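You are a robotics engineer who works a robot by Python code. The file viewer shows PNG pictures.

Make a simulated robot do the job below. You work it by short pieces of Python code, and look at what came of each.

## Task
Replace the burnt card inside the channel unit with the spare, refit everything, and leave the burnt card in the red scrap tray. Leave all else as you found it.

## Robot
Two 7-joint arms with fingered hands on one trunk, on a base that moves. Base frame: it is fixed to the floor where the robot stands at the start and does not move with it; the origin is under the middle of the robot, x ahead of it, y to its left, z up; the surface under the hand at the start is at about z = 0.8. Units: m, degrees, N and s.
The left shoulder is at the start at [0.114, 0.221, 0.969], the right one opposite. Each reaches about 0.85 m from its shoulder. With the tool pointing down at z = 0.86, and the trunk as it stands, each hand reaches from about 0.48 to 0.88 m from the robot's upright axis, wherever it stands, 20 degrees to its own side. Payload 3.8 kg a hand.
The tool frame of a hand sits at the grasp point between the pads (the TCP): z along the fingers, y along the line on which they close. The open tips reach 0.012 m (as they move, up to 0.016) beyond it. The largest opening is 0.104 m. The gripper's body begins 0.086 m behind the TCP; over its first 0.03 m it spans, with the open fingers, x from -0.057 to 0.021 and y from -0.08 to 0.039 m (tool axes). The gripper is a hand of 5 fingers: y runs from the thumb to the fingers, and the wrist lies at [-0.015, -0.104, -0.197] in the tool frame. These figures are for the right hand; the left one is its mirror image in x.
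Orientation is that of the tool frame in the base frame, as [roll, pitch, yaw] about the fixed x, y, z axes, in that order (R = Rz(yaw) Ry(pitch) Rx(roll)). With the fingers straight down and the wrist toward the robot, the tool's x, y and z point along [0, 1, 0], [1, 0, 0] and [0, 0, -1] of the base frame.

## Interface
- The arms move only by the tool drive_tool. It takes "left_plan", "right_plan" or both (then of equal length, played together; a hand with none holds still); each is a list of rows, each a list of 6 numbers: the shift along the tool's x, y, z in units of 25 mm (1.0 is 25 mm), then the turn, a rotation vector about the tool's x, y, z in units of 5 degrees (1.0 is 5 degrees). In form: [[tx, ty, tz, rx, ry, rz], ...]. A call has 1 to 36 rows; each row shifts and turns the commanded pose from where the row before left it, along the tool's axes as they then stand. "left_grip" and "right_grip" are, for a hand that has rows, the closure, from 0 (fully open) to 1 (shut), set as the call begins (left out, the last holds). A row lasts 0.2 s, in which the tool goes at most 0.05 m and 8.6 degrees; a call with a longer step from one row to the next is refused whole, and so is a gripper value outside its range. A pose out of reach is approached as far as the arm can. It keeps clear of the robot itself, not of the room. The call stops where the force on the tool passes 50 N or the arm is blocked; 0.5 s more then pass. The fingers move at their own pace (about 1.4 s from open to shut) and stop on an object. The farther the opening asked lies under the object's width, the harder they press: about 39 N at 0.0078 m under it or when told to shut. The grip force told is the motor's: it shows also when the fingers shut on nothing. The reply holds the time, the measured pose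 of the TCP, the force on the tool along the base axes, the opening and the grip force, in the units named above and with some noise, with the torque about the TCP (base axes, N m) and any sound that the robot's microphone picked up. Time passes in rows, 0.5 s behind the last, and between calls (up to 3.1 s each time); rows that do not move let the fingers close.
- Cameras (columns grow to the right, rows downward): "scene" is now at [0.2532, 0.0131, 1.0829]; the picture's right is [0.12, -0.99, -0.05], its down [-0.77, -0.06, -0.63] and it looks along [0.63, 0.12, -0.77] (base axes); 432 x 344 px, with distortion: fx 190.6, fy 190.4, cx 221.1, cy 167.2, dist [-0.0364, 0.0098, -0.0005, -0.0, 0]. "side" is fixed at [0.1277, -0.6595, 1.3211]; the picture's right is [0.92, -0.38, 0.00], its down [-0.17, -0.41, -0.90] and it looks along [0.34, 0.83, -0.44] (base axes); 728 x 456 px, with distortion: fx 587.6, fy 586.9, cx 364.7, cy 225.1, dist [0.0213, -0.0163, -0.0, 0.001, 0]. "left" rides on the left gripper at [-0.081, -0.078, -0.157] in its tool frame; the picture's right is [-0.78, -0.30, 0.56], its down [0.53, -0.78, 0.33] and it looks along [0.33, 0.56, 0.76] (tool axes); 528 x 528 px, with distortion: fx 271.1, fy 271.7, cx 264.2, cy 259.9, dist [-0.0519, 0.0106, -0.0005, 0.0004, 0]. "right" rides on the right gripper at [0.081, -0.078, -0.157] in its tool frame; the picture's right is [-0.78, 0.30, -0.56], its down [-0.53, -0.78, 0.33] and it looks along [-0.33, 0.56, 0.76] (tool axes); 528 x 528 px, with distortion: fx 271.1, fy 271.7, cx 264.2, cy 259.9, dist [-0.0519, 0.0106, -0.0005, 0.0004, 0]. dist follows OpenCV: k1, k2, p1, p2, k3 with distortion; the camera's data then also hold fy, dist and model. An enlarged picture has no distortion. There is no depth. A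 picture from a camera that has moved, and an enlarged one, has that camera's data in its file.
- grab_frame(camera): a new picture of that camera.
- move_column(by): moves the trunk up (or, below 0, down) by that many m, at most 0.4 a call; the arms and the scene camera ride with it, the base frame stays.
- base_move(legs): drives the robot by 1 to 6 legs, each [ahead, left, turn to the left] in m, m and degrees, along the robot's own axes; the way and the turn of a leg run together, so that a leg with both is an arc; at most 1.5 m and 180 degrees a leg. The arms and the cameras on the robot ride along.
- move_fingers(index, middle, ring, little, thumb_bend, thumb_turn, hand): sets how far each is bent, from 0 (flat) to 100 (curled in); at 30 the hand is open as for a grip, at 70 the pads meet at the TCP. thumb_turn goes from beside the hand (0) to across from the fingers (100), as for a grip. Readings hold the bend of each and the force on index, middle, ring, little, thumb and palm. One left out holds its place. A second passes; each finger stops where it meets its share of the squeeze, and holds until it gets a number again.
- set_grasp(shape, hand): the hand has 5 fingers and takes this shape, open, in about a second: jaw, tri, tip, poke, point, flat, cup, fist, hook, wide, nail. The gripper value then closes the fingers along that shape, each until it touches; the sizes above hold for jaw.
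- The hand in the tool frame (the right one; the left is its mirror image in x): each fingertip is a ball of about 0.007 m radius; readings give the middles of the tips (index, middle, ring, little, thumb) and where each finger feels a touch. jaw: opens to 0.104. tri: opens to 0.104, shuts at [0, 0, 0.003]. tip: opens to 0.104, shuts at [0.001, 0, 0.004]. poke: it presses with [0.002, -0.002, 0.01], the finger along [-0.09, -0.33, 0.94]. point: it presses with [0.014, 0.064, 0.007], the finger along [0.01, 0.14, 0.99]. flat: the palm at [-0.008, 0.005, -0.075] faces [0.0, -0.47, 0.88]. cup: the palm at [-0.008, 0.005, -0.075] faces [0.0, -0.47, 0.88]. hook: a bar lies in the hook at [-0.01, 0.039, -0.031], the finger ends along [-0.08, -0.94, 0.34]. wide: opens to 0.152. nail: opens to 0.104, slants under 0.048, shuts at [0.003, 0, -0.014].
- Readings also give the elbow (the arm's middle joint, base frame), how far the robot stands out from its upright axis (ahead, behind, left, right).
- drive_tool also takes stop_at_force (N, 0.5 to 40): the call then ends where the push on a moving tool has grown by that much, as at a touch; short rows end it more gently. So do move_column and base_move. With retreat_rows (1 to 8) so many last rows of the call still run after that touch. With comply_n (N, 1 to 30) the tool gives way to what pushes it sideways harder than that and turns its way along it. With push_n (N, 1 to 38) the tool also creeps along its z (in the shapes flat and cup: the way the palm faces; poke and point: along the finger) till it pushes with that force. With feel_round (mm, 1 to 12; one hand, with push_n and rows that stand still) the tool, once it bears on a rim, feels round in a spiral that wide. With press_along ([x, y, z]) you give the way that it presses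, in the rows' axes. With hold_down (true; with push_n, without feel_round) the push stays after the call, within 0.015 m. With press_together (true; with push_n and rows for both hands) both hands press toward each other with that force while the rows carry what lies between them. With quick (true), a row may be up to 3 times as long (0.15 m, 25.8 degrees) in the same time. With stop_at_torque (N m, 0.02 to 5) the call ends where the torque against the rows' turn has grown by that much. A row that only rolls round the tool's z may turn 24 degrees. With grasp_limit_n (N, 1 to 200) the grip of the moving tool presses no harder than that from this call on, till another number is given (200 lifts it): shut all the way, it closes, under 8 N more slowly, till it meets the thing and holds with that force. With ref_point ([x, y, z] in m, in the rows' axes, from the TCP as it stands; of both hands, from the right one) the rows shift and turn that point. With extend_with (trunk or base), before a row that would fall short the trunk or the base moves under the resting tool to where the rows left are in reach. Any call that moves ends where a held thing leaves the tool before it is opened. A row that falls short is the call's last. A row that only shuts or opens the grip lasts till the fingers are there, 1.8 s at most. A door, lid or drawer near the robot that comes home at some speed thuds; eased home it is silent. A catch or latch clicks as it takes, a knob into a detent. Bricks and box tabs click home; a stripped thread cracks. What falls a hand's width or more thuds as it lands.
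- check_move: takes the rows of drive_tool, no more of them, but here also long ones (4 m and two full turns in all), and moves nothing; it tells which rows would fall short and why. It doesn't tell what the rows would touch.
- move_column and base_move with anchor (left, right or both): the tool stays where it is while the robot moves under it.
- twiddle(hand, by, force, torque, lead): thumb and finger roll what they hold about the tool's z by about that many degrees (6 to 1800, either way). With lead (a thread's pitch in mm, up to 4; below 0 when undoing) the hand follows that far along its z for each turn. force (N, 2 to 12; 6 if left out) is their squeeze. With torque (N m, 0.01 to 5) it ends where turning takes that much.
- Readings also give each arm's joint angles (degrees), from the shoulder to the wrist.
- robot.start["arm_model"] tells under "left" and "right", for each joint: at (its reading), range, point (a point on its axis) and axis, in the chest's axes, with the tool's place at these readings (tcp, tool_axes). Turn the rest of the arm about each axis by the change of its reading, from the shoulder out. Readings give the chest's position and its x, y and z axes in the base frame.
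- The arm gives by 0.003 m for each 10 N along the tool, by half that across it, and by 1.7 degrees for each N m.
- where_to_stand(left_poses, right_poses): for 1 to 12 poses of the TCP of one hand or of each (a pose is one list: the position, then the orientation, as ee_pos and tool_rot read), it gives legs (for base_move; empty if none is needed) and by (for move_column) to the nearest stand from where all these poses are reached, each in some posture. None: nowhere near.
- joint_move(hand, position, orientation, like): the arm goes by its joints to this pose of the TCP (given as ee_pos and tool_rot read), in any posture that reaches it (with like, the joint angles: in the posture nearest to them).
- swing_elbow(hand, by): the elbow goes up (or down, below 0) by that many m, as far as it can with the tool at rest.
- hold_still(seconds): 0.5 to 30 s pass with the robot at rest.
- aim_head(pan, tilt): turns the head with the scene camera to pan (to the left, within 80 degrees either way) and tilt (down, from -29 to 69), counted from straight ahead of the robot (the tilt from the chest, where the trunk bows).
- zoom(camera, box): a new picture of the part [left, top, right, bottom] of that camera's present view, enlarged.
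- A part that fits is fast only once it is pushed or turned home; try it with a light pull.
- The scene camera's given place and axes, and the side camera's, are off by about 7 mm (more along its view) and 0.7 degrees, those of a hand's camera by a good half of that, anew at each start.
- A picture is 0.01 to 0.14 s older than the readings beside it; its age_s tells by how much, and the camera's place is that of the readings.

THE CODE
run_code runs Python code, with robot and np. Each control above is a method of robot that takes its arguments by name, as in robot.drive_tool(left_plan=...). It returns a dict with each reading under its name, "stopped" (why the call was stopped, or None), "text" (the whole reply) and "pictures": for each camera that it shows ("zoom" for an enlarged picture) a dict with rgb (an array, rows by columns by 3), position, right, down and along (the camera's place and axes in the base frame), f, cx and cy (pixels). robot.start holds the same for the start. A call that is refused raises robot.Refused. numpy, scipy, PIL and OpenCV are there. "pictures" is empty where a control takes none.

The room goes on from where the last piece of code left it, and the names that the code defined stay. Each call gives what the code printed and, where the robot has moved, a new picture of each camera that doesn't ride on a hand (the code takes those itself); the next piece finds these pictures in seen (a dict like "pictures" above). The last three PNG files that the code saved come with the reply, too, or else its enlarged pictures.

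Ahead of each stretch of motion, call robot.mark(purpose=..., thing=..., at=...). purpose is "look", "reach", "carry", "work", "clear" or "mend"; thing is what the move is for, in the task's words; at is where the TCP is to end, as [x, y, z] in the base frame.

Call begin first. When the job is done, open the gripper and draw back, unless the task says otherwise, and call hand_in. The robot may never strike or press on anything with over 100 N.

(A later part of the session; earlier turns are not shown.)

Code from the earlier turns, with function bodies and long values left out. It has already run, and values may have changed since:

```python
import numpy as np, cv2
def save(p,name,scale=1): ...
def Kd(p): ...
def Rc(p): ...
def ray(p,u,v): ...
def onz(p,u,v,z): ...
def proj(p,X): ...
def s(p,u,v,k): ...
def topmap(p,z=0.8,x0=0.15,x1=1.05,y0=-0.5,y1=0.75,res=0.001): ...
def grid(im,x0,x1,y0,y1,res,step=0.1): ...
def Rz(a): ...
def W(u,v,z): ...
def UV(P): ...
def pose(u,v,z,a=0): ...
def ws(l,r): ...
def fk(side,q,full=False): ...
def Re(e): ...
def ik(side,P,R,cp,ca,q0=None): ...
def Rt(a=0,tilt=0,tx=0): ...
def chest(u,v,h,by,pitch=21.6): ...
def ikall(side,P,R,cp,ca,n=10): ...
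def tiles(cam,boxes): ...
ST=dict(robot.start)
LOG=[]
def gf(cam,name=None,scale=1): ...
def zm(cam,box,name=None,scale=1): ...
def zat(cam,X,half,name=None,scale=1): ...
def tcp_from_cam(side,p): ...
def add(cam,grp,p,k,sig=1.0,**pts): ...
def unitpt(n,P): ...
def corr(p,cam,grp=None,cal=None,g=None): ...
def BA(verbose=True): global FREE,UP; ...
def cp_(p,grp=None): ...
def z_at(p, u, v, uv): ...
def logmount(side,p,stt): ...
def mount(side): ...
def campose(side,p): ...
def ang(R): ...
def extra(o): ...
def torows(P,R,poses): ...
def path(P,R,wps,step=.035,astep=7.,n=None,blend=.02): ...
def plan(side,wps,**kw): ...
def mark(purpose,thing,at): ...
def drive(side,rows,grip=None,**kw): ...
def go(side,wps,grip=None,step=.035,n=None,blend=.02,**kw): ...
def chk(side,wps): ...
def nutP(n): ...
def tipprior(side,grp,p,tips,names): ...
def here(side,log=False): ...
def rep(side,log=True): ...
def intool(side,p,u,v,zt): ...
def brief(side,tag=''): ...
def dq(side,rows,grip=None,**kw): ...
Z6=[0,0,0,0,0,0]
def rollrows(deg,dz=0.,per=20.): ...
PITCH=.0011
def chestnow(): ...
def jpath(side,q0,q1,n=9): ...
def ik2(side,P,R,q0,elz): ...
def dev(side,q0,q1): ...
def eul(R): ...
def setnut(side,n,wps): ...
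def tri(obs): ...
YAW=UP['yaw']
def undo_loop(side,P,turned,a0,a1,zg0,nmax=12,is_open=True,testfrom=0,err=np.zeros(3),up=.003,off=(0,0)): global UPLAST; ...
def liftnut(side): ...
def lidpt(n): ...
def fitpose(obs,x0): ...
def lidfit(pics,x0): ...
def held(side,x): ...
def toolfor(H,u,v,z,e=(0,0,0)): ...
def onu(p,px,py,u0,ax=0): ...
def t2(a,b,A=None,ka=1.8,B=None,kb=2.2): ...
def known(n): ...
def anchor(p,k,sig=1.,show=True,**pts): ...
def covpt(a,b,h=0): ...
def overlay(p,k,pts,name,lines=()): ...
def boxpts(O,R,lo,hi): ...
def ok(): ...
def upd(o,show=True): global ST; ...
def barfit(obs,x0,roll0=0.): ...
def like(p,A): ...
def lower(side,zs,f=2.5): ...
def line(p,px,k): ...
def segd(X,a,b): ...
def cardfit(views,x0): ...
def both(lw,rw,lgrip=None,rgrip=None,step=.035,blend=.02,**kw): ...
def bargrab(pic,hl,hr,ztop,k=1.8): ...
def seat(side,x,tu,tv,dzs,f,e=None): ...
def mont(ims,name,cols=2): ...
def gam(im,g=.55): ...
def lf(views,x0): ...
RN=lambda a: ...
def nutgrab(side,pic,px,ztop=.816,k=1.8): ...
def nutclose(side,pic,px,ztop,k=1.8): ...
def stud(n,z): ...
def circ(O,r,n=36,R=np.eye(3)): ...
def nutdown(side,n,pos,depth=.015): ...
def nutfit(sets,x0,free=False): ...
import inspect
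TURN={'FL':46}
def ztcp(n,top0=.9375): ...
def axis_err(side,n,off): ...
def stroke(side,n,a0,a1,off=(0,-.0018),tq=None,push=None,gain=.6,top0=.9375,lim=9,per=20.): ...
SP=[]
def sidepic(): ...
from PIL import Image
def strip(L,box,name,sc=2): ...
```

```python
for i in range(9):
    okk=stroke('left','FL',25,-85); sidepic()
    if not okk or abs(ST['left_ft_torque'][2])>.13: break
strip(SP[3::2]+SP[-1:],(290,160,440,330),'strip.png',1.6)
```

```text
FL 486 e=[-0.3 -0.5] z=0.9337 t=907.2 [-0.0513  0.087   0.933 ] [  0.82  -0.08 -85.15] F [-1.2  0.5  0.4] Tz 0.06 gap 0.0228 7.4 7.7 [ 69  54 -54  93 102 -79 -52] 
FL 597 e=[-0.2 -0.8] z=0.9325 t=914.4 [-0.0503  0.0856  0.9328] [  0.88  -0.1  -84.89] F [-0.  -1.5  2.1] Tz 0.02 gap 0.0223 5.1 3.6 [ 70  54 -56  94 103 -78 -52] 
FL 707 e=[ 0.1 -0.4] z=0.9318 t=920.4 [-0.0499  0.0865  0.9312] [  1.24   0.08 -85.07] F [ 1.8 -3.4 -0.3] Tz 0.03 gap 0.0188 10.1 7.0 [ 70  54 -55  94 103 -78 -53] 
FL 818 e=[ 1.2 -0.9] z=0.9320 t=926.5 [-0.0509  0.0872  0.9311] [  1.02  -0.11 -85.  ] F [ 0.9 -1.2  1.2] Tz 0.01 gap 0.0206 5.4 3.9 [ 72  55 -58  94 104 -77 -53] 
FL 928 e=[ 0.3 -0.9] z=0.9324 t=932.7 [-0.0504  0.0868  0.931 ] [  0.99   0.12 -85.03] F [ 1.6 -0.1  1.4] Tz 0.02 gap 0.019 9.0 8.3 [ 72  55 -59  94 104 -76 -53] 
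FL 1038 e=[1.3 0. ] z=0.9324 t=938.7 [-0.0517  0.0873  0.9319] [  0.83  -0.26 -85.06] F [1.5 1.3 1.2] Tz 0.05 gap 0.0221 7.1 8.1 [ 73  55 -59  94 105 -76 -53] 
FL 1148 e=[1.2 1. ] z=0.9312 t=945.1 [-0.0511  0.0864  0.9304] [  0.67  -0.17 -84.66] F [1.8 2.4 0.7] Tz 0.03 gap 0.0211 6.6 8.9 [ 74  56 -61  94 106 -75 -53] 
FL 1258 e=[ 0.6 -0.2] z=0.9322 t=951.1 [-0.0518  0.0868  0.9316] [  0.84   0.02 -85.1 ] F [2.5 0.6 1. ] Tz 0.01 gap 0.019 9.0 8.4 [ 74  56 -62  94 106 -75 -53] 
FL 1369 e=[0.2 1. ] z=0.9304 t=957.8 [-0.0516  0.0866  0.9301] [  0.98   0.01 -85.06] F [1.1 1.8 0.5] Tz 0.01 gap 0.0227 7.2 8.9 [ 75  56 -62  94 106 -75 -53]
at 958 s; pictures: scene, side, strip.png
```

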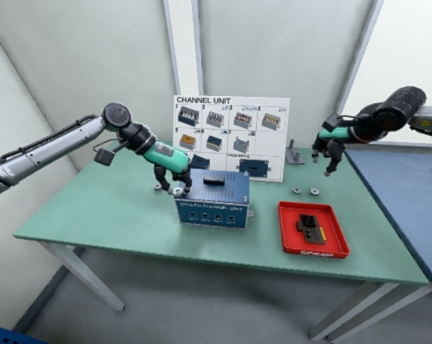

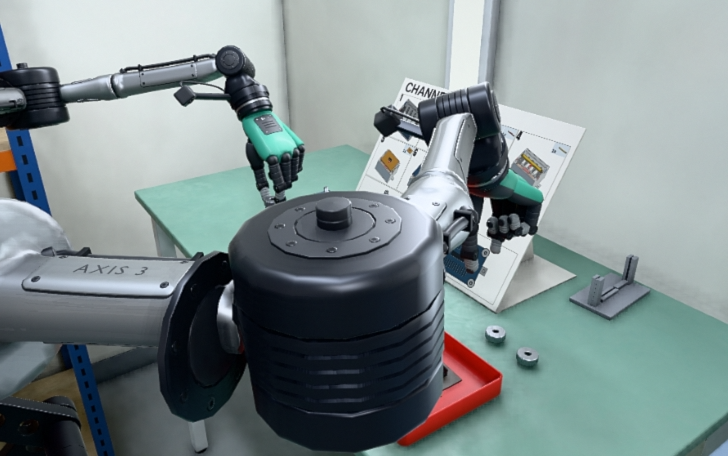

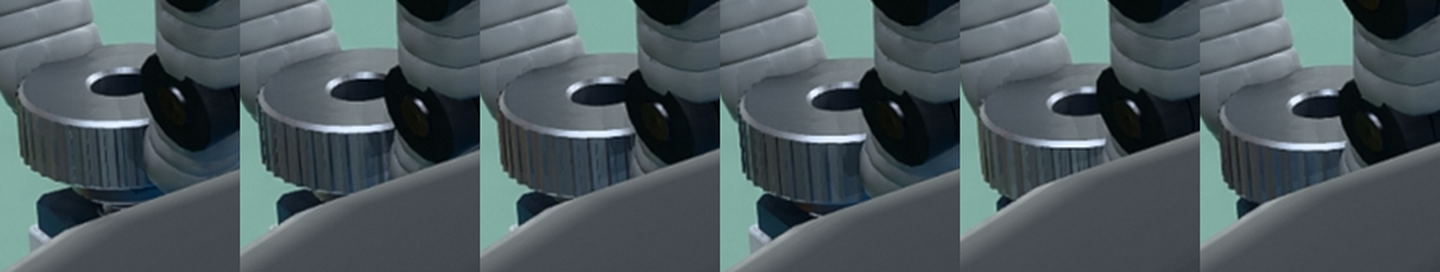

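```python
for i in range(5):
    okk=stroke('left','FL',25,-85,tq=.15,per=14.); sidepic()
    if not okk or abs(ST['left_ft_torque'][2])>.11: break
strip(SP[-6:],(290,160,440,330),'strip.png',1.6)
pc=zat('left',stud('FL',.93),50,'c.png',1.8)
pb=zat('scene',stud('FL',.93),30,'b.png',2.2)
```

```text
FL 1478 e=[1.3 0. ] z=0.9311 t=964.2 [-0.0519  0.0859  0.9304] [  0.6   -0.05 -85.02] F [-1.4  0.2  0.2] Tz 0.02 gap 0.023 6.7 7.1 [ 77  56 -65  94 107 -74 -53] 
  >> stopped in row 10 (left hand): the torque grew by the amount asked; the commanded pose is now the measured one
FL 1588 e=[-0.3 -0.2] z=0.9309 t=971.3 [-0.0505  0.0861  0.9304] [  1.03  -0.39 -84.25] F [-0.2 -0.2  1.7] Tz 0.15 gap 0.0201 9.0 9.7 [ 77  56 -65  94 107 -73 -53] stopped in row 10 (left hand): the torque grew by the amount asked; the commanded pose is now the measured one
at 971 s; pictures: scene, side, strip.png, c.png, b.png
```

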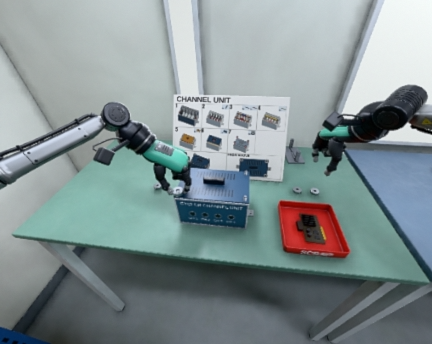

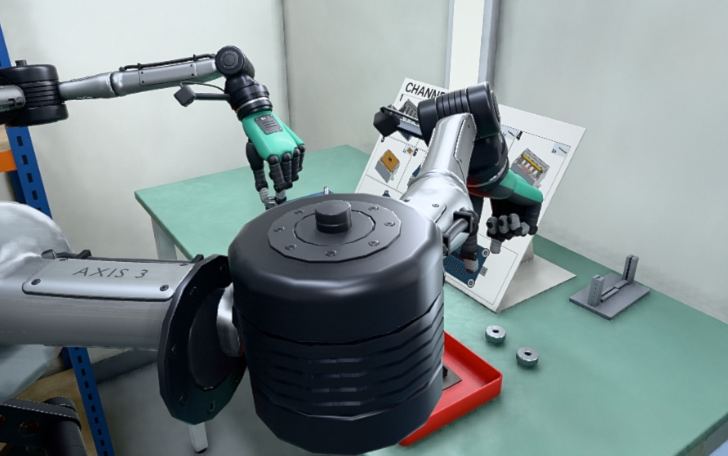

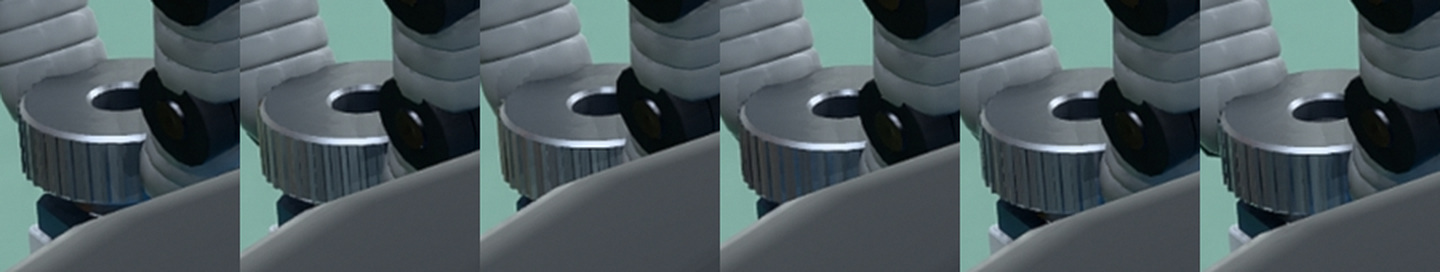

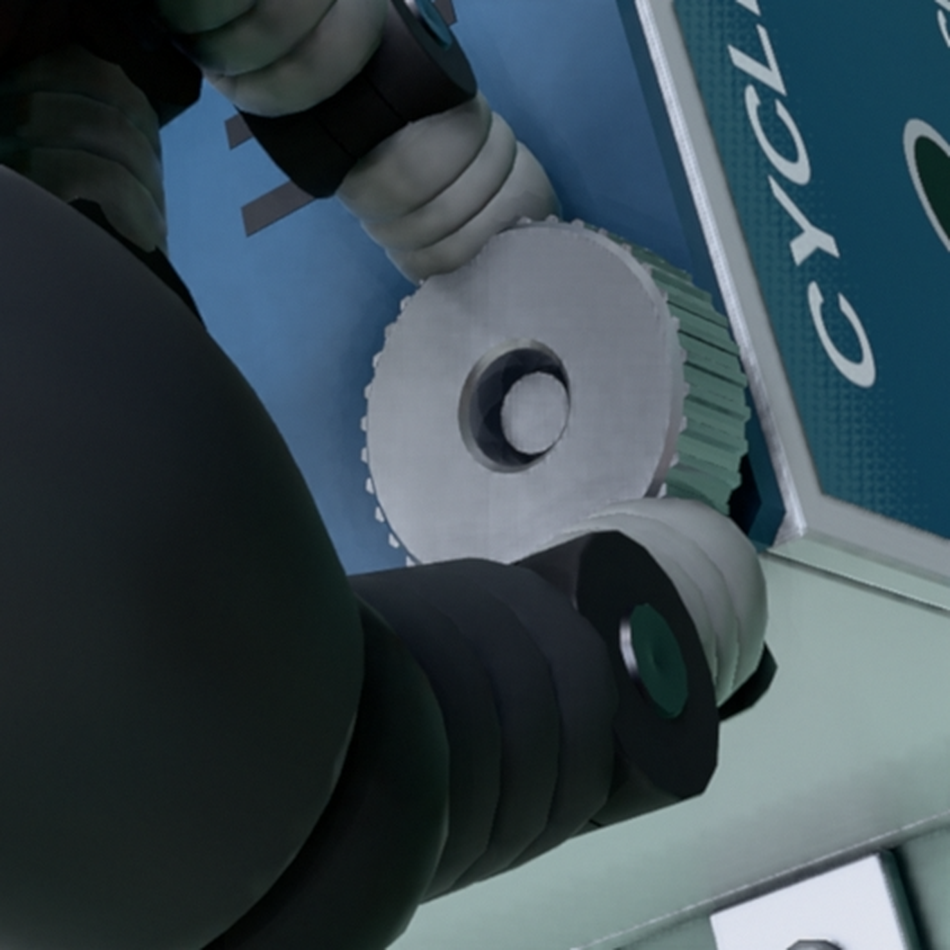

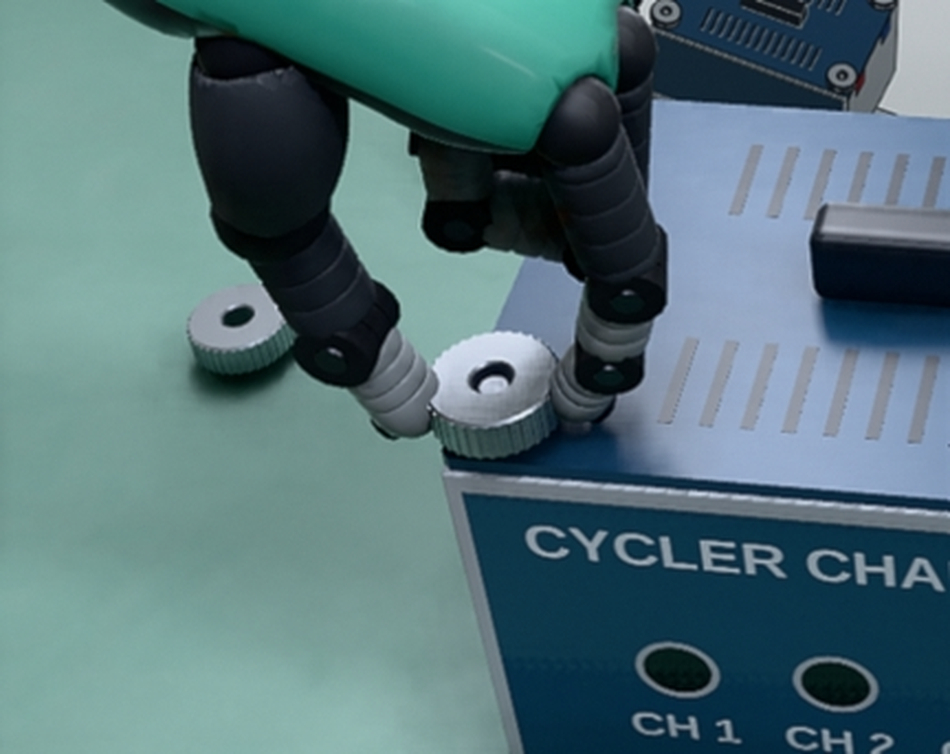

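```python
print(ST['left_touch'],ST['left_finger forces'],ST['left_ft_torque'])
import cv2,glob,os
p0=robot.start['pictures']['side']; p1=gf('side')
u,v=proj(p0,stud('FL',.93))[0]; print(u,v)
def crop(p,u,v,h=20,sc=14):
    M=np.array([[sc,0,-(int(u)-h)*sc+(sc-1)/2],[0,sc,-(int(v)-h)*sc+(sc-1)/2]],float)
    return cv2.warpAffine(p['rgb'],M,(2*h*sc,2*h*sc),flags=cv2.INTER_CUBIC)
im=np.hstack([crop(p0,u,v),crop(p1,u,v)])
for y in range(0,im.shape[0],28): im[y,::4]=[255,255,0]
Image.fromarray(im).save('cmp.png')
print(sorted(glob.glob('*.png'),key=os.path.getmtime)[:40])
```

```text
[[-0.0007, 0.0121, 0.0038], None, None, None, [-0.0035, -0.0147, 0.0031]] [9.0, 0.0, 0.0, 0.0, 9.7, 0.0] [0.02, 0.01, 0.15]
271.7161860861772 198.55162162896934
['scene.png', 'left.png', 'right.png', 'a1.png', 'a2.png', 'a3.png', 'h1.png', 'b1.png', 'b2.png', 'b3.png', 'd1.png', 'd2.png', 'd3.png', 'e1.png', 'e2.png', 'sl1.png', 'tr.png', 'sl2.png', 'k1.png', 'k2.png', 'k3.png', 'm1.png', 'm2.png', 'm3.png', 'c2.png', 'q1.png', 'q2.png', 'o1.png', 'o2.png', 'o3.png', 'c3.png', 'c1.png', 'g0.png', 'g3.png', 'g4.png', 'g2.png', 'g1.png', 'n1o.png', 'n2o.png', 'n1.png']
at 971 s; pictures: cmp.png
```

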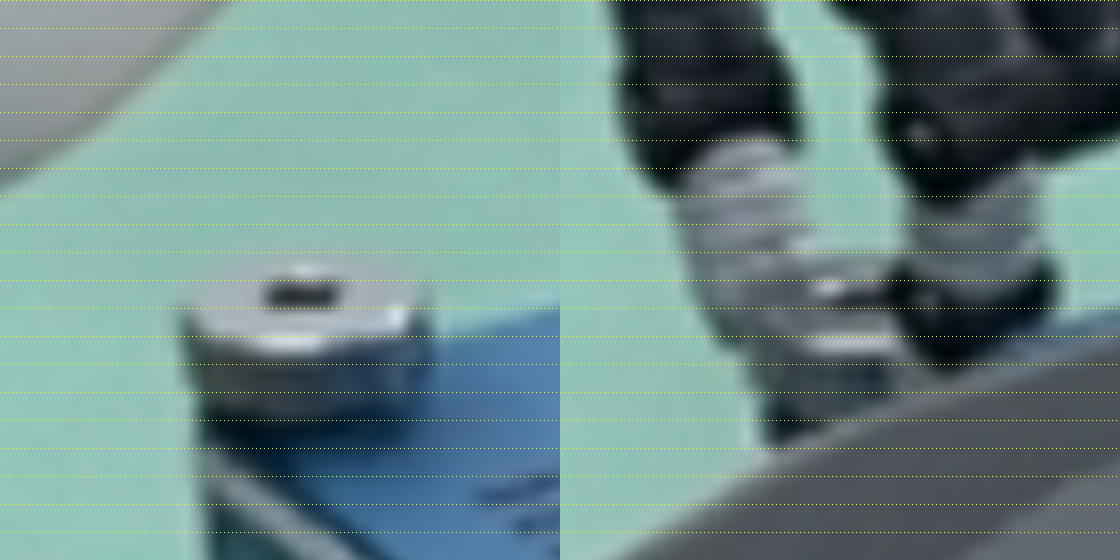

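```python
dq('left',[[0,0,0,0,0,.6]]*4,grip=1,grasp_limit_n=14,stop_at_torque=.09,ref_point=[0,-.0018,0])
brief('left','snug'); print(ST['left_touch'],ST['left_ft_torque'])
pc2=zat('left',stud('FL',.93),50,'c2.png',1.8)
```

```text
snug t=972.4 [-0.051   0.0864  0.9311] [  0.92  -0.37 -95.94] F [-1.7 -0.3  0.1] Tz 0.24 gap 0.0204 14.6 14.5 [ 77  52 -64  88 110 -81 -65] 
[[-0.0008, 0.0126, 0.0039], None, None, None, [-0.0015, -0.0146, 0.0034]] [0.01, 0.04, 0.24]
at 972 s; pictures: scene, side, c2.png
```

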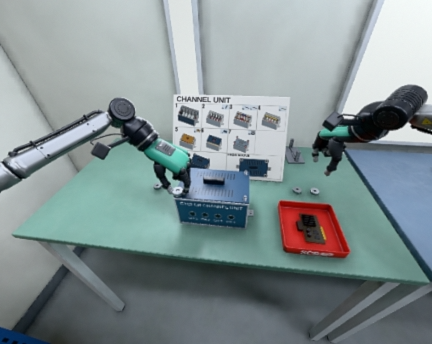

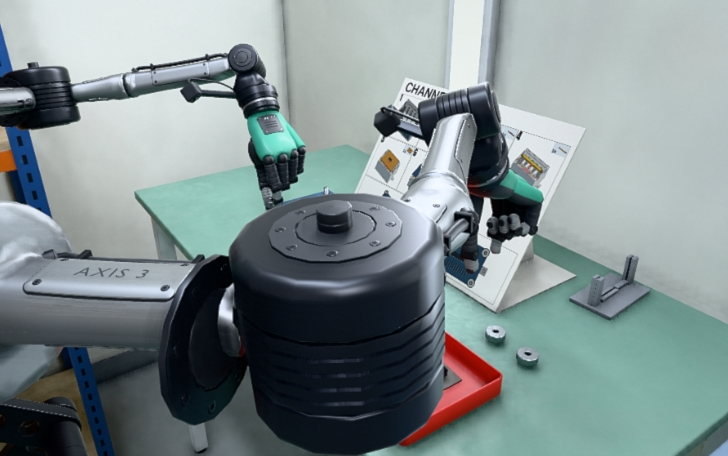

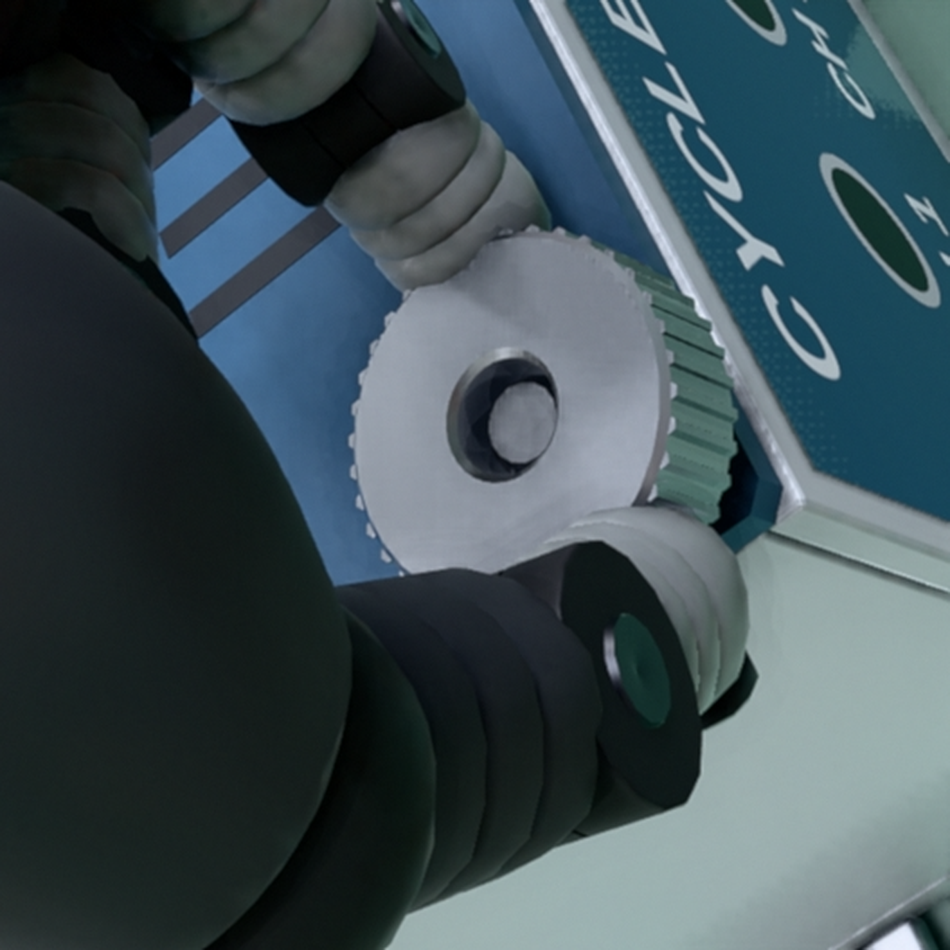

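```python
for side in ('left','right'):
    for i,o in enumerate(LOG):
        if side+'_ee_pos' in o:
            q=UV(np.array(o[side+'_ee_pos']))
            if q[2]<.822 and abs(q[1])>.17 and (i==0 or side+'_ee_pos' not in LOG[i-1] or np.linalg.norm(np.array(LOG[i-1][side+'_ee_pos'])-o[side+'_ee_pos'])>.005):
                print(side,i,o['clock'],q,ang(Re(o[side+'_tool_rot'])),o[side+'_shape'],o[side+'_finger_gap'],np.round(o[side+'_joint angles']).astype(int))
pa=zat('side',W(.11,-.30,.816),30,'a.png',1.5)
pb=zat('scene',W(.11,-.30,.816),25,'b.png',2.2)
pr=zat('right',W(.11,-.30,.816),100,'c.png',1.8)
```

```text
left 38 256.3 [0.0783 0.2788 0.8122] [ 0.    0.   -0.18] tip 0.0242 [-67 135  35  71 101 -19  26]
left 73 358.6 [0.0791 0.22   0.8127] [-0.1   0.2   0.12] tip 0.023 [ 80  54 -87  78  61 -44  36]
left 159 597.0 [-0.0698  0.4528  0.8194] [ 2.01 -5.3   0.83] tri 0.0073 [ 74  91 -89  88  91 -24  -3]
left 172 627.1 [0.0701 0.4286 0.816 ] [-0.1  -3.1   0.62] tri 0.0077 [ 70  59 -70  51  91 -39 -14]
left 190 665.1 [-0.1006  0.2396  0.8175] [ -0.3   -1.   -89.98] tip 0.0437 [ 62  70 -66  84 118 -74 -87]
left 196 680.6 [-0.0339  0.2415  0.8169] [  0.3   -1.   -89.99] tip 0.0428 [ 67  55 -63  64 112 -81 -91]
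left 236 750.5 [-0.0314  0.2426  0.8185] [  0.    -0.9  -90.08] tip 0.0575 [ 67  55 -62  63 112 -82 -91]
left 259 792.9 [-0.1006  0.2393  0.8177] [ -0.3   -1.   -90.18] tip 0.0581 [ 55  69 -57  84 115 -76 -86]
left 278 829.9 [0.0671 0.4286 0.8163] [-0.   -3.    1.52] tri 0.0313 [ 64  59 -58  54  83 -42 -11]
left 286 850.8 [-0.0708  0.4546  0.8171] [ 0.2  -2.7  -0.09] tri 0.0335 [ 50  90 -64  85  98 -28 -10]
left 297 872.0 [0.0763 0.2793 0.815 ] [ 0.2  -1.2  25.01] tip 0.043 [ 61  52 -58  78  38 -62  54]
right 113 468.8 [ 0.1087 -0.3305  0.812 ] [-0.2   0.1  -0.08] tip 0.0219 [ 102   38 -121   73 -111   36 -126]
right 151 577.7 [ 0.1098 -0.2718  0.8121] [-0.4   0.2   0.32] tip 0.0226 [  89   34 -100   72 -123   48 -126]
right 216 716.5 [-0.039  -0.2448  0.8168] [-28.1   -0.97   0.44] tip 0.0248 [  96   32 -112  106 -142   86 -104]
at 972 s; pictures: a.png, b.png, c.png
```

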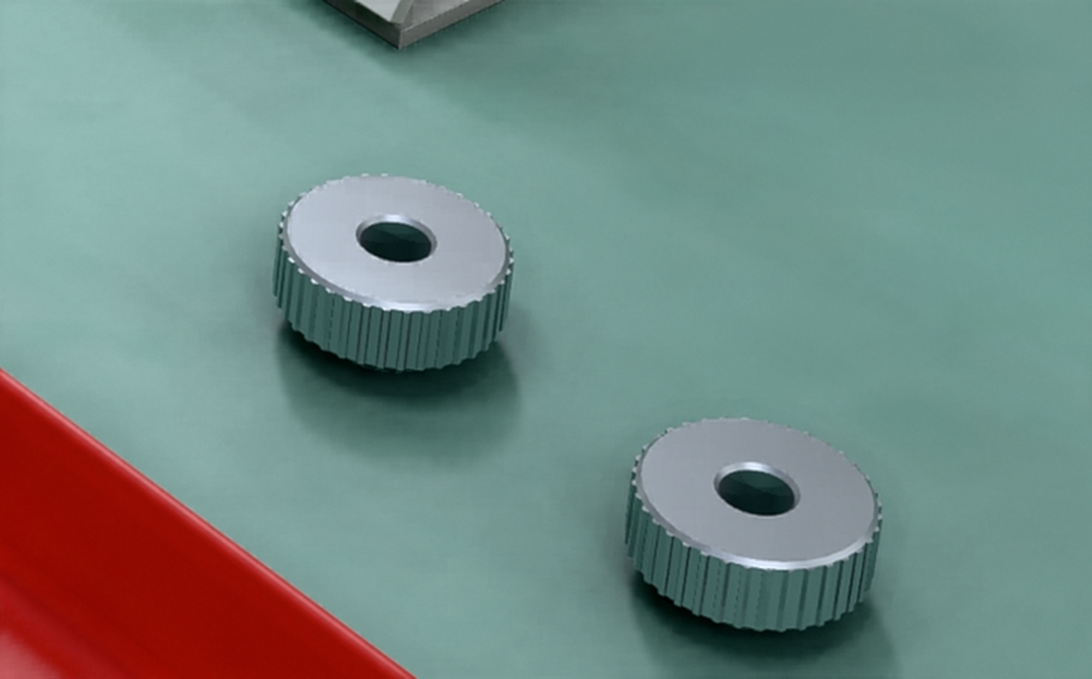

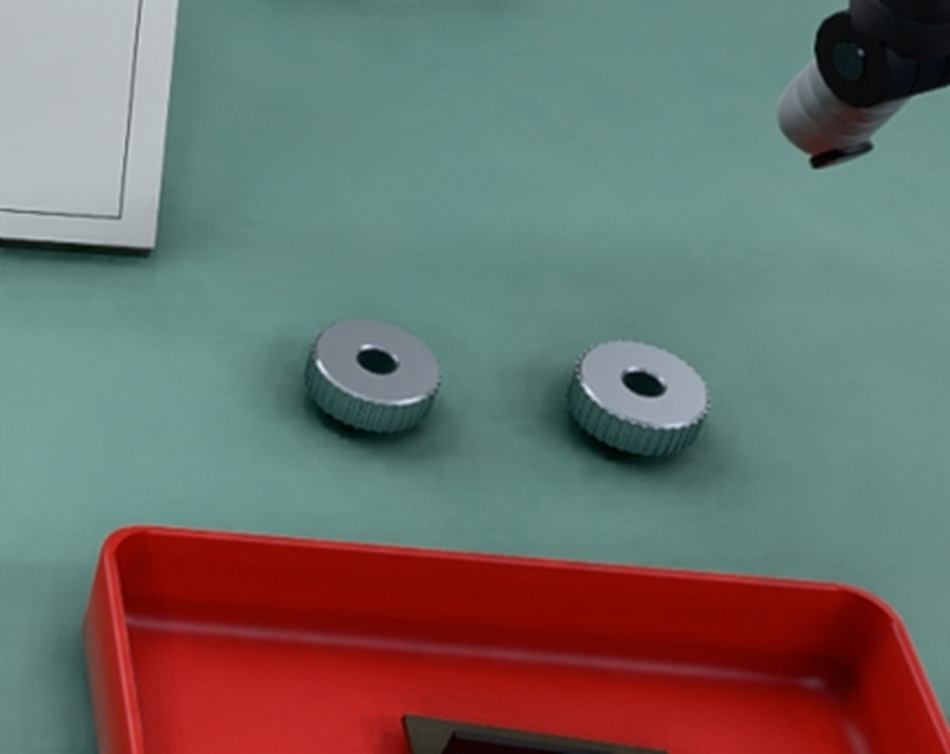

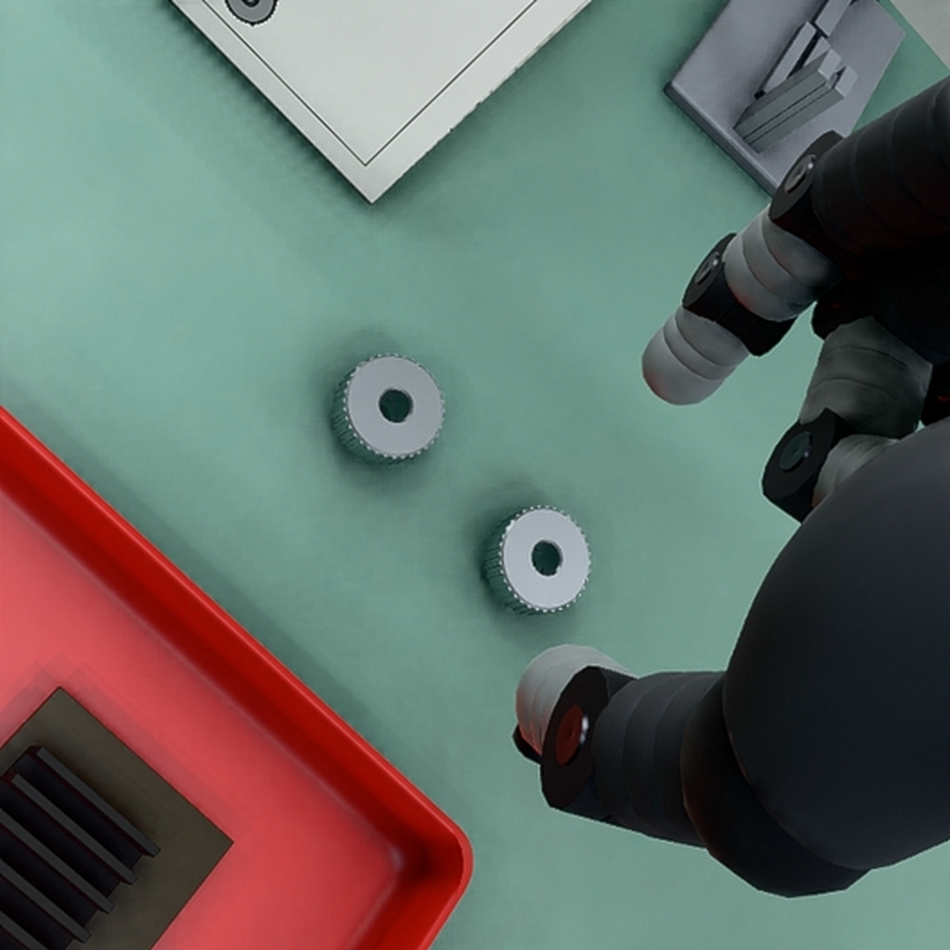

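```python
def both2(lw,rw,lgrip=None,rgrip=None,step=.035,blend=.02,wait=False,check=False,**kw):
    Pl,Rl_=here('left');Pr,Rr_=here('right')
    n=max(len(path(Pl,Rl_,lw,step=step,blend=blend)),len(path(Pr,Rr_,rw,step=step,blend=blend)))
    pre=[[0.]*6] if wait else []
    a=dict(left_plan=pre+torows(Pl,Rl_,path(Pl,Rl_,lw,step=step,n=n,blend=blend)),right_plan=pre+torows(Pr,Rr_,path(Pr,Rr_,rw,step=step,n=n,blend=blend)))
    if check:
        print(len(a['left_plan']),robot.check_move(**a)['text']); return
    if lgrip is not None: a['left_grip']=float(lgrip)
    if rgrip is not None: a['right_grip']=float(rgrip)
    o=upd(robot.drive_tool(**a,**kw),False); extra(o); rep('left'); rep('right'); return o
print('BR',UV(onz(*s(cp_(pr),395,405,1.8),.816)),'FR',UV(onz(*s(cp_(pr),547,557,1.8),.816)))
Pl,Rl=here('left')
lw=[(Pl+[0,0,.035],RN(-85)),(W(.03,.19,.96),RN(-25)),(W(.077,.2223,.89),RN(20)),(W(.077,.2223,.833),RN(25))]
rw=[(W(.105,-.273,.89),RN(34)),(W(.110,-.271,.833),RN(38))]
both2(lw,rw,check=True,wait=True)
```

```text
BR [ 0.1087 -0.2704  0.816 ] FR [ 0.108  -0.3299  0.816 ]
21 right hand would fall short: row 11, 12, 13, 15, 16, 17, 18, 19 (row 11: joint 7 at its end (1 is at the shoulder); short by 0.005 m and 1.0 degrees; another posture of the arm reaches the last pose; with extend_with the robot looks for a place from which the rows are in reach)
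left fingertips at the last pose, as now bent (base frame): [[0.437, 0.387, 0.829], [0.417, 0.382, 0.891], [0.404, 0.394, 0.898], [0.397, 0.403, 0.904], [0.411, 0.364, 0.83]]
right fingertips at the last pose, as now bent (base frame): [[0.575, -0.076, 0.83], [0.562, -0.107, 0.88], [0.572, -0.12, 0.888], [0.58, -0.128, 0.895], [0.539, -0.12, 0.83]]
at 972 s; pictures: scene, side
```

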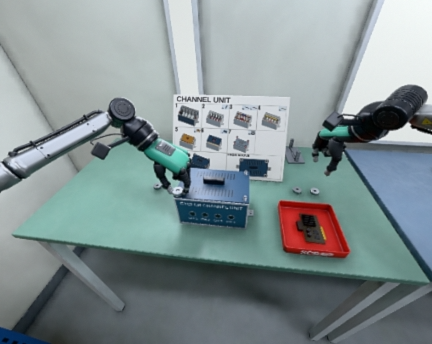

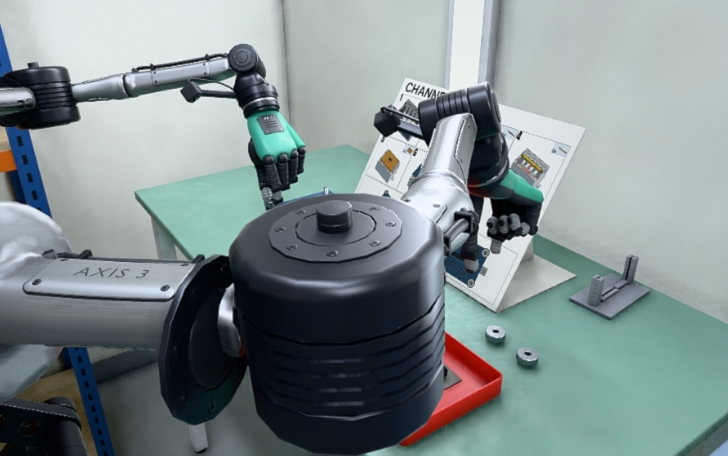

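```python
rw=[(W(.104,-.273,.89),RN(15)),(W(.109,-.2705,.833),RN(15))]
both2(lw,rw,check=True,wait=True)
print(robot.start['arm_model']['right'])
chk_rows=torows(*here('right'),[(W(.109,-.2705,.813),RN(15)),(W(.10,-.25,.93),RN(18)),(W(.06,-.12,.962),RN(33)),(stud('BR',.947),RN(38)),(stud('BR',.93),RN(38)),(stud('BR',.93),RN(-55))])
print(robot.check_move(right_plan=chk_rows)['text'])
```

```text
21 every row is in reach
left fingertips at the last pose, as now bent (base frame): [[0.437, 0.387, 0.829], [0.417, 0.382, 0.891], [0.404, 0.394, 0.898], [0.397, 0.403, 0.904], [0.411, 0.364, 0.83]]
right fingertips at the last pose, as now bent (base frame): [[0.582, -0.084, 0.829], [0.557, -0.108, 0.88], [0.561, -0.124, 0.888], [0.565, -0.134, 0.895], [0.531, -0.111, 0.829]]
{'at': [130.08, 24.27, -60.16, 83.69, -110.26, 108.93, -128.46], 'range': [[-66.0, 170.0], [-23.0, 147.0], [-147.0, 147.0], [2.0, 144.0], [-164.0, 164.0], [-115.0, 115.0], [-172.0, 172.0]], 'point': [[0.0396, -0.1522, 0.0001], [0.0396, -0.2212, 0.0001], [0.1007, -0.2572, 0.0516], [0.2418, -0.3178, 0.1897], [0.2655, -0.2547, 0.2754], [0.272, -0.0895, 0.4251], [0.319, -0.0895, 0.3965]], 'axis': [[0.0, -1.0, -0.0001], [0.6442, 0.0001, -0.7649], [0.6973, -0.411, 0.5872], [-0.7152, -0.4537, 0.5317], [0.029, 0.7408, 0.6711], [-0.4075, 0.6219, -0.6688], [0.854, 0.0001, -0.5203]], 'slides': [False, False, False, False, False, False, False], 'tcp': [0.4418, -0.0745, 0.2803], 'tool_axes': [[-0.0001, 1.0, 0.0], [0.9295, 0.0001, 0.3689], [0.3689, 0.0, -0.9295]]}
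every row is in reach
right fingertips at the last pose, as now bent (base frame): [[0.483, 0.05, 0.926], [0.453, 0.065, 0.977], [0.439, 0.055, 0.985], [0.431, 0.048, 0.992], [0.441, 0.088, 0.926]]
at 972 s; pictures: scene, side
```

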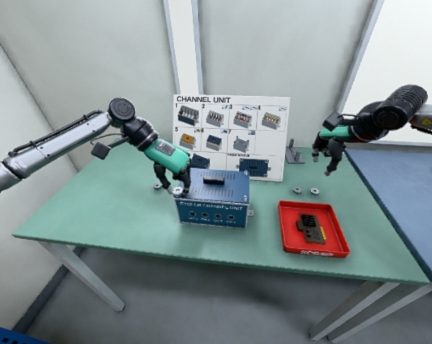

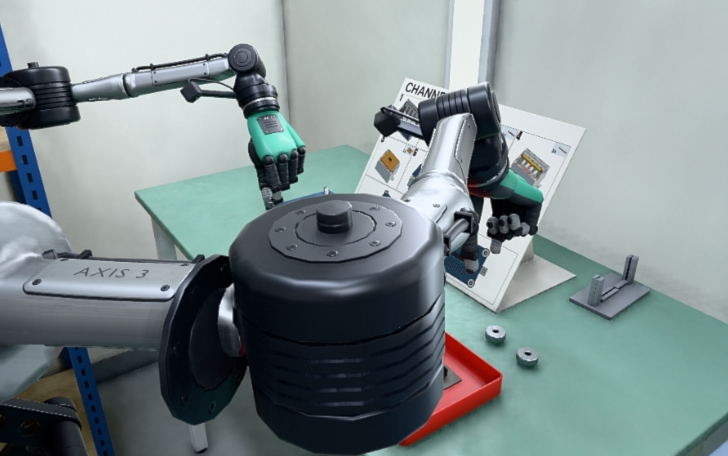

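```python
mark('reach','thumb nuts back right and back left',W(.109,-.2705,.833))
both2(lw,rw,lgrip=.58,rgrip=.58,wait=True)
brief('left');brief('right')
pr1=zat('right',W(.109,-.2705,.816),60,'c.png',1.8)
pb=zat('scene',stud('FL',.93),30,'b.png',2.2)
pl1=zat('left',W(.077,.2223,.817),60,'a.png',1.8)
```

```text
>> left joints allow a turn about the tool's z of: [100.0, -80.0] | right joints allow a turn about the tool's z of: [100.0, -10.0]
left t=978.0 at [0.0791 0.2211 0.8341] read- [ 0.7 -0.2  0.1] fk- [-1.   0.1  0.6] att [ 0.   -1.4  24.37] F [ 0.5 -0.4 -0.1] T [ 0.03 -0.02 -0.01] gap 0.0423 0.1 [0.1, 0.0, 0.1, 0.0, 0.0, 0.1] q [ 75  52 -76  84  42 -64  65] stop None
right t=978.0 at [ 0.1097 -0.2712  0.834 ] read- [0.1 0.  0.4] fk- [-1.  -0.7 -0.8] att [-0.11 -1.01 15.23] F [ 0.4  0.8 -0.2] T [ 0.02 -0.02  0.  ] gap 0.043 0.1 [0.0, 0.0, 0.0, 0.1, 0.0, 0.0] q [  90   39  -96   74 -113   43 -149] stop None
 t=978.0 [0.0791 0.2211 0.8341] [ 0.   -1.4  24.37] F [ 0.5 -0.4 -0.1] Tz -0.01 gap 0.0423 0.1 0.0 [ 75  52 -76  84  42 -64  65] 
 t=978.0 [ 0.1097 -0.2712  0.834 ] [-0.11 -1.01 15.23] F [ 0.4  0.8 -0.2] Tz 0.00 gap 0.043 0.0 0.0 [  90   39  -96   74 -113   43 -149]
at 978 s; pictures: scene, side, c.png, b.png, a.png
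```

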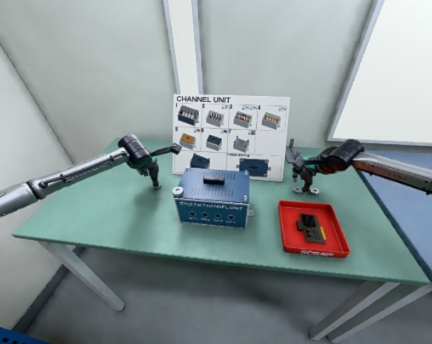

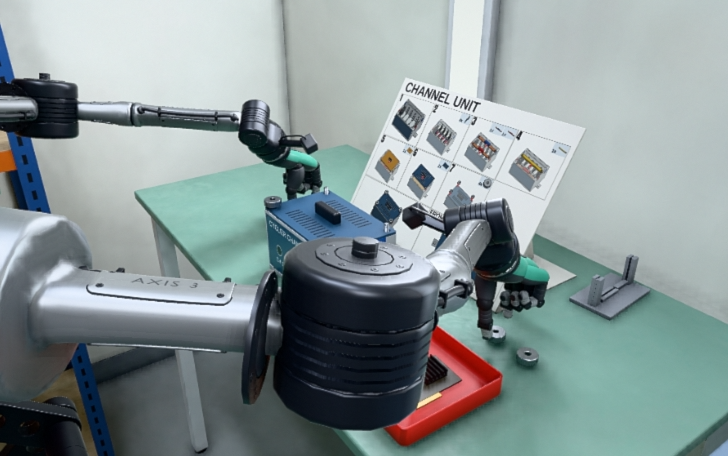

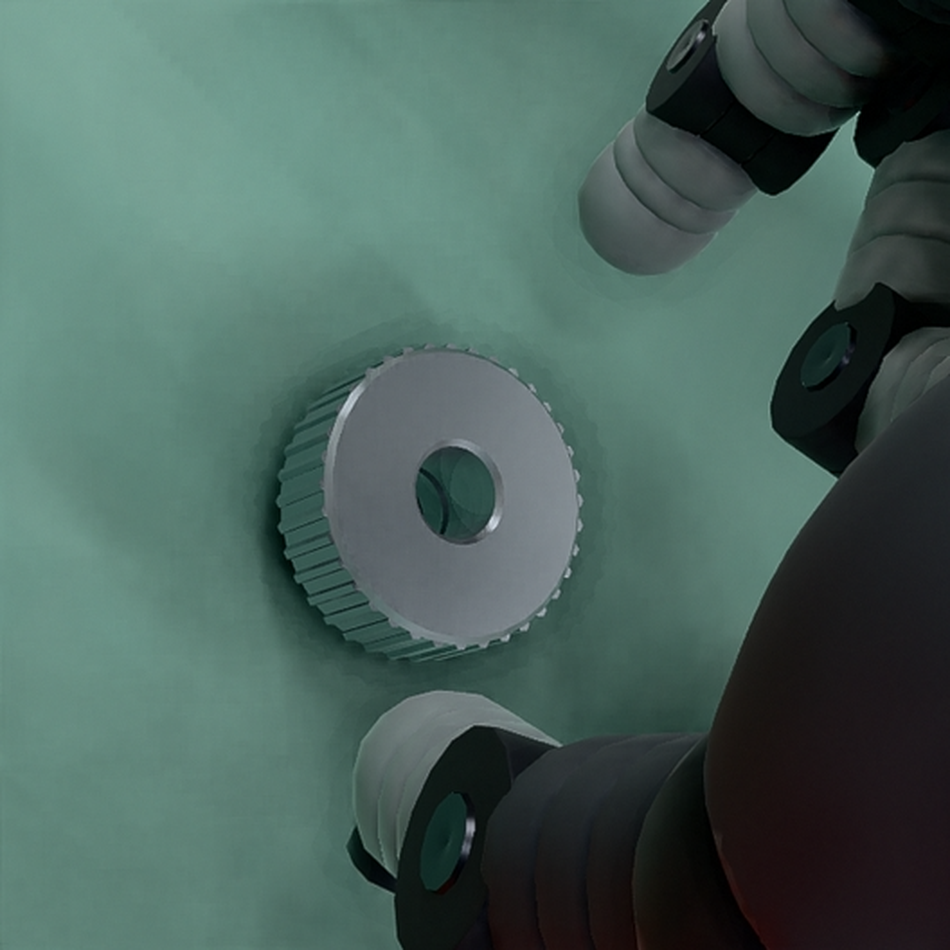

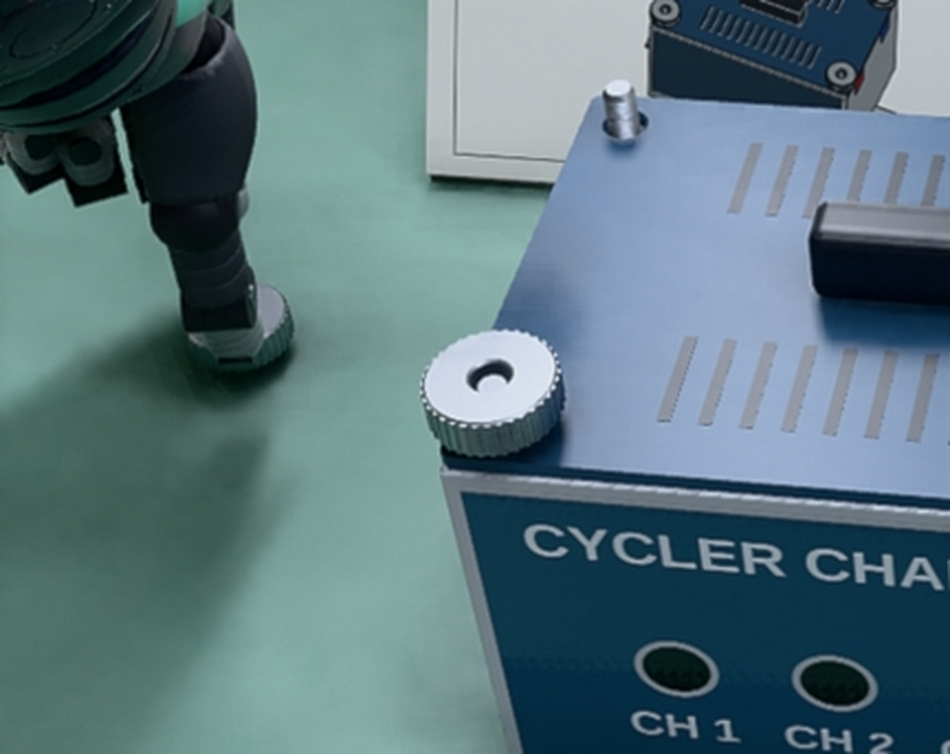

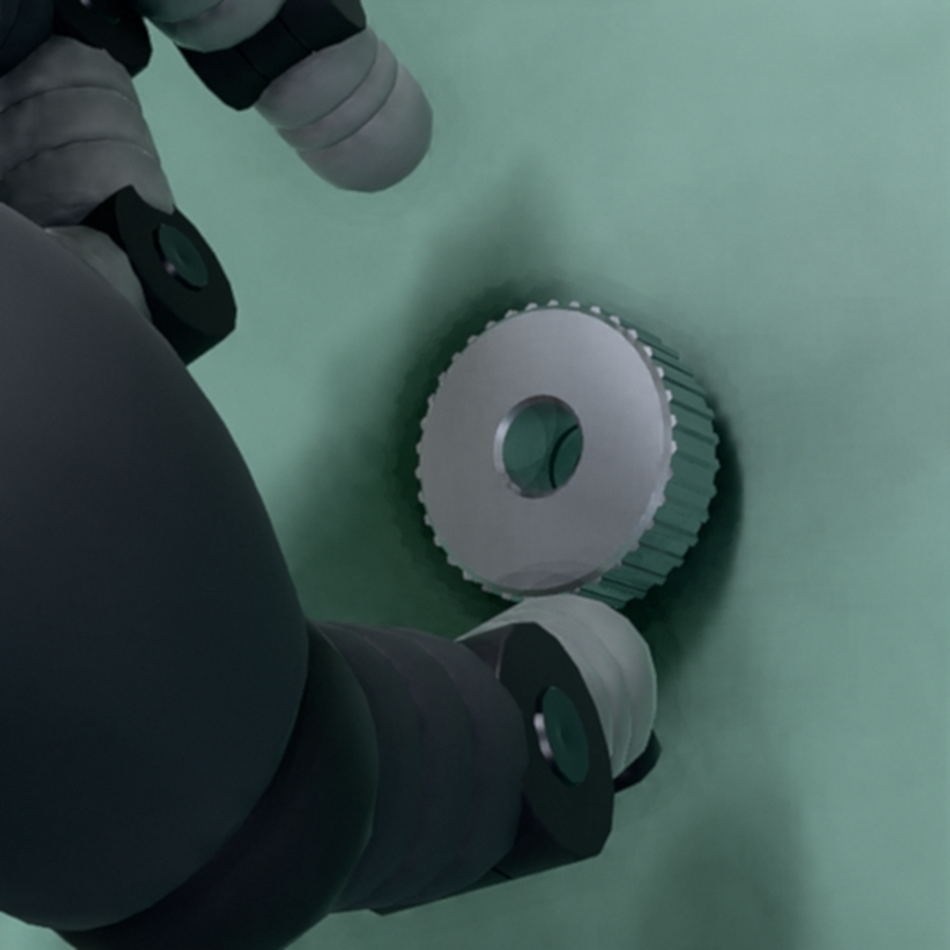

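```python
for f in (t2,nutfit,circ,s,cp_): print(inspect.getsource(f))
print(t2(cp_(pr),cp_(pr1),(395,405),1.8,(459,491),1.8))
for z in (.813,.816,.819):
    print(z,UV(onz(*s(cp_(pr1),459,491,1.8),z)),UV(onz(*s(cp_(pr),395,405,1.8),z)),'dia',np.linalg.norm(onz(*s(cp_(pr1),437,347,1.8),z)-onz(*s(cp_(pr1),470,648,1.8),z)))
print('left dia',np.linalg.norm(onz(*s(cp_(pl1),556,304,1.8),.8178)-onz(*s(cp_(pl1),528,598,1.8),.8178)),UV(onz(*s(cp_(pl1),538,447,1.8),.8178)))
```

```text
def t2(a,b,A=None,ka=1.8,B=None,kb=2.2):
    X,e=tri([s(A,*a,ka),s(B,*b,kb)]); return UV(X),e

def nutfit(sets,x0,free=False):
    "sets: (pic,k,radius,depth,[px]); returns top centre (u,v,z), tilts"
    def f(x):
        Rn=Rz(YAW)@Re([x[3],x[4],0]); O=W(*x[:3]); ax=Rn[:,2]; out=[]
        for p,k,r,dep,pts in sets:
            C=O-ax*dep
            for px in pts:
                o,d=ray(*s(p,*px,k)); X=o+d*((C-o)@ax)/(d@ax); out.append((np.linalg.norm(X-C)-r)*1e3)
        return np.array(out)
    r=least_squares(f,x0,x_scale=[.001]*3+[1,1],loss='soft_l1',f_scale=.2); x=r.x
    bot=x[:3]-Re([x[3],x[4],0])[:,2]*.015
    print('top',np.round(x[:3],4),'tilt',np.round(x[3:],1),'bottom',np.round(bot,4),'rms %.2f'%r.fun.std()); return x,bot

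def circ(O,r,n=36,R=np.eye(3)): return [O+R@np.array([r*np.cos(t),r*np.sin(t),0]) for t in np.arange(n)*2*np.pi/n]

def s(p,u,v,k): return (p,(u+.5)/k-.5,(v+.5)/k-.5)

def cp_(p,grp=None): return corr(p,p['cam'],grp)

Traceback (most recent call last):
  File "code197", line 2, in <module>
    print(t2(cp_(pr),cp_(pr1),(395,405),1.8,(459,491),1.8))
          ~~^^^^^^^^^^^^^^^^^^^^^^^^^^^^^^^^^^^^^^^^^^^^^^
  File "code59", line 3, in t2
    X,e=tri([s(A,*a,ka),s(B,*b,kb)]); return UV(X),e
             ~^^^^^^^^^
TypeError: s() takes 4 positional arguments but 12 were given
at 978 s; pictures: none, as the robot has not moved
```

```python
print(t2((395,405),(459,491),cp_(pr),1.8,cp_(pr1),1.8))
for z in (.813,.816,.819):
    print(z,UV(onz(*s(cp_(pr1),459,491,1.8),z)),UV(onz(*s(cp_(pr),395,405,1.8),z)),'dia',np.linalg.norm(onz(*s(cp_(pr1),437,347,1.8),z)-onz(*s(cp_(pr1),470,648,1.8),z)))
print('left dia',np.linalg.norm(onz(*s(cp_(pl1),556,304,1.8),.8178)-onz(*s(cp_(pl1),528,598,1.8),.8178)),UV(onz(*s(cp_(pl1),538,447,1.8),.8178)))
# side camera
Aside=pa
print('side+right',t2((397,238),(459,491),cp_(pa),1.5,cp_(pr1),1.8))
```

```text
(array([ 0.1069, -0.2699,  0.8198]), [0.1, 0.1])
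0.813 [ 0.1107 -0.2721  0.813 ] [ 0.1101 -0.2708  0.813 ] dia 0.02881523661157853
0.816 [ 0.1091 -0.2711  0.816 ] [ 0.1087 -0.2704  0.816 ] dia 0.028324387018722478
0.819 [ 0.1074 -0.2701  0.819 ] [ 0.1072 -0.27    0.819 ] dia 0.02783353742586649
left dia 0.02784301807083863 [0.0745 0.2206 0.8178]
side+right (array([ 0.1098, -0.2716,  0.8142]), [0.3, 0.3])
at 978 s; pictures: none, as the robot has not moved
```

```python
mark('reach','thumb nut back right',W(.1085,-.2707,.814))
n1=nutgrab('right',pr1,(459,491),.8172)
pa=zat('side',W(.11,-.27,.816),30,'a.png',1.5)
pb=zat('scene',W(.11,-.27,.816),25,'b.png',2.2)
```

```text
nut [ 0.1084 -0.2707  0.8172] off [ -1.2   0.5 -19.8]
down t=979.1 [ 0.1091 -0.2715  0.8131] [ 0.   -1.   15.21] F [-0.2 -0.1 -0.1] Tz 0.00 gap 0.043 0.1 0.0 [  88   38  -97   73 -114   41 -148]
at 979 s; pictures: scene, side, n1.png, a.png, b.png
```

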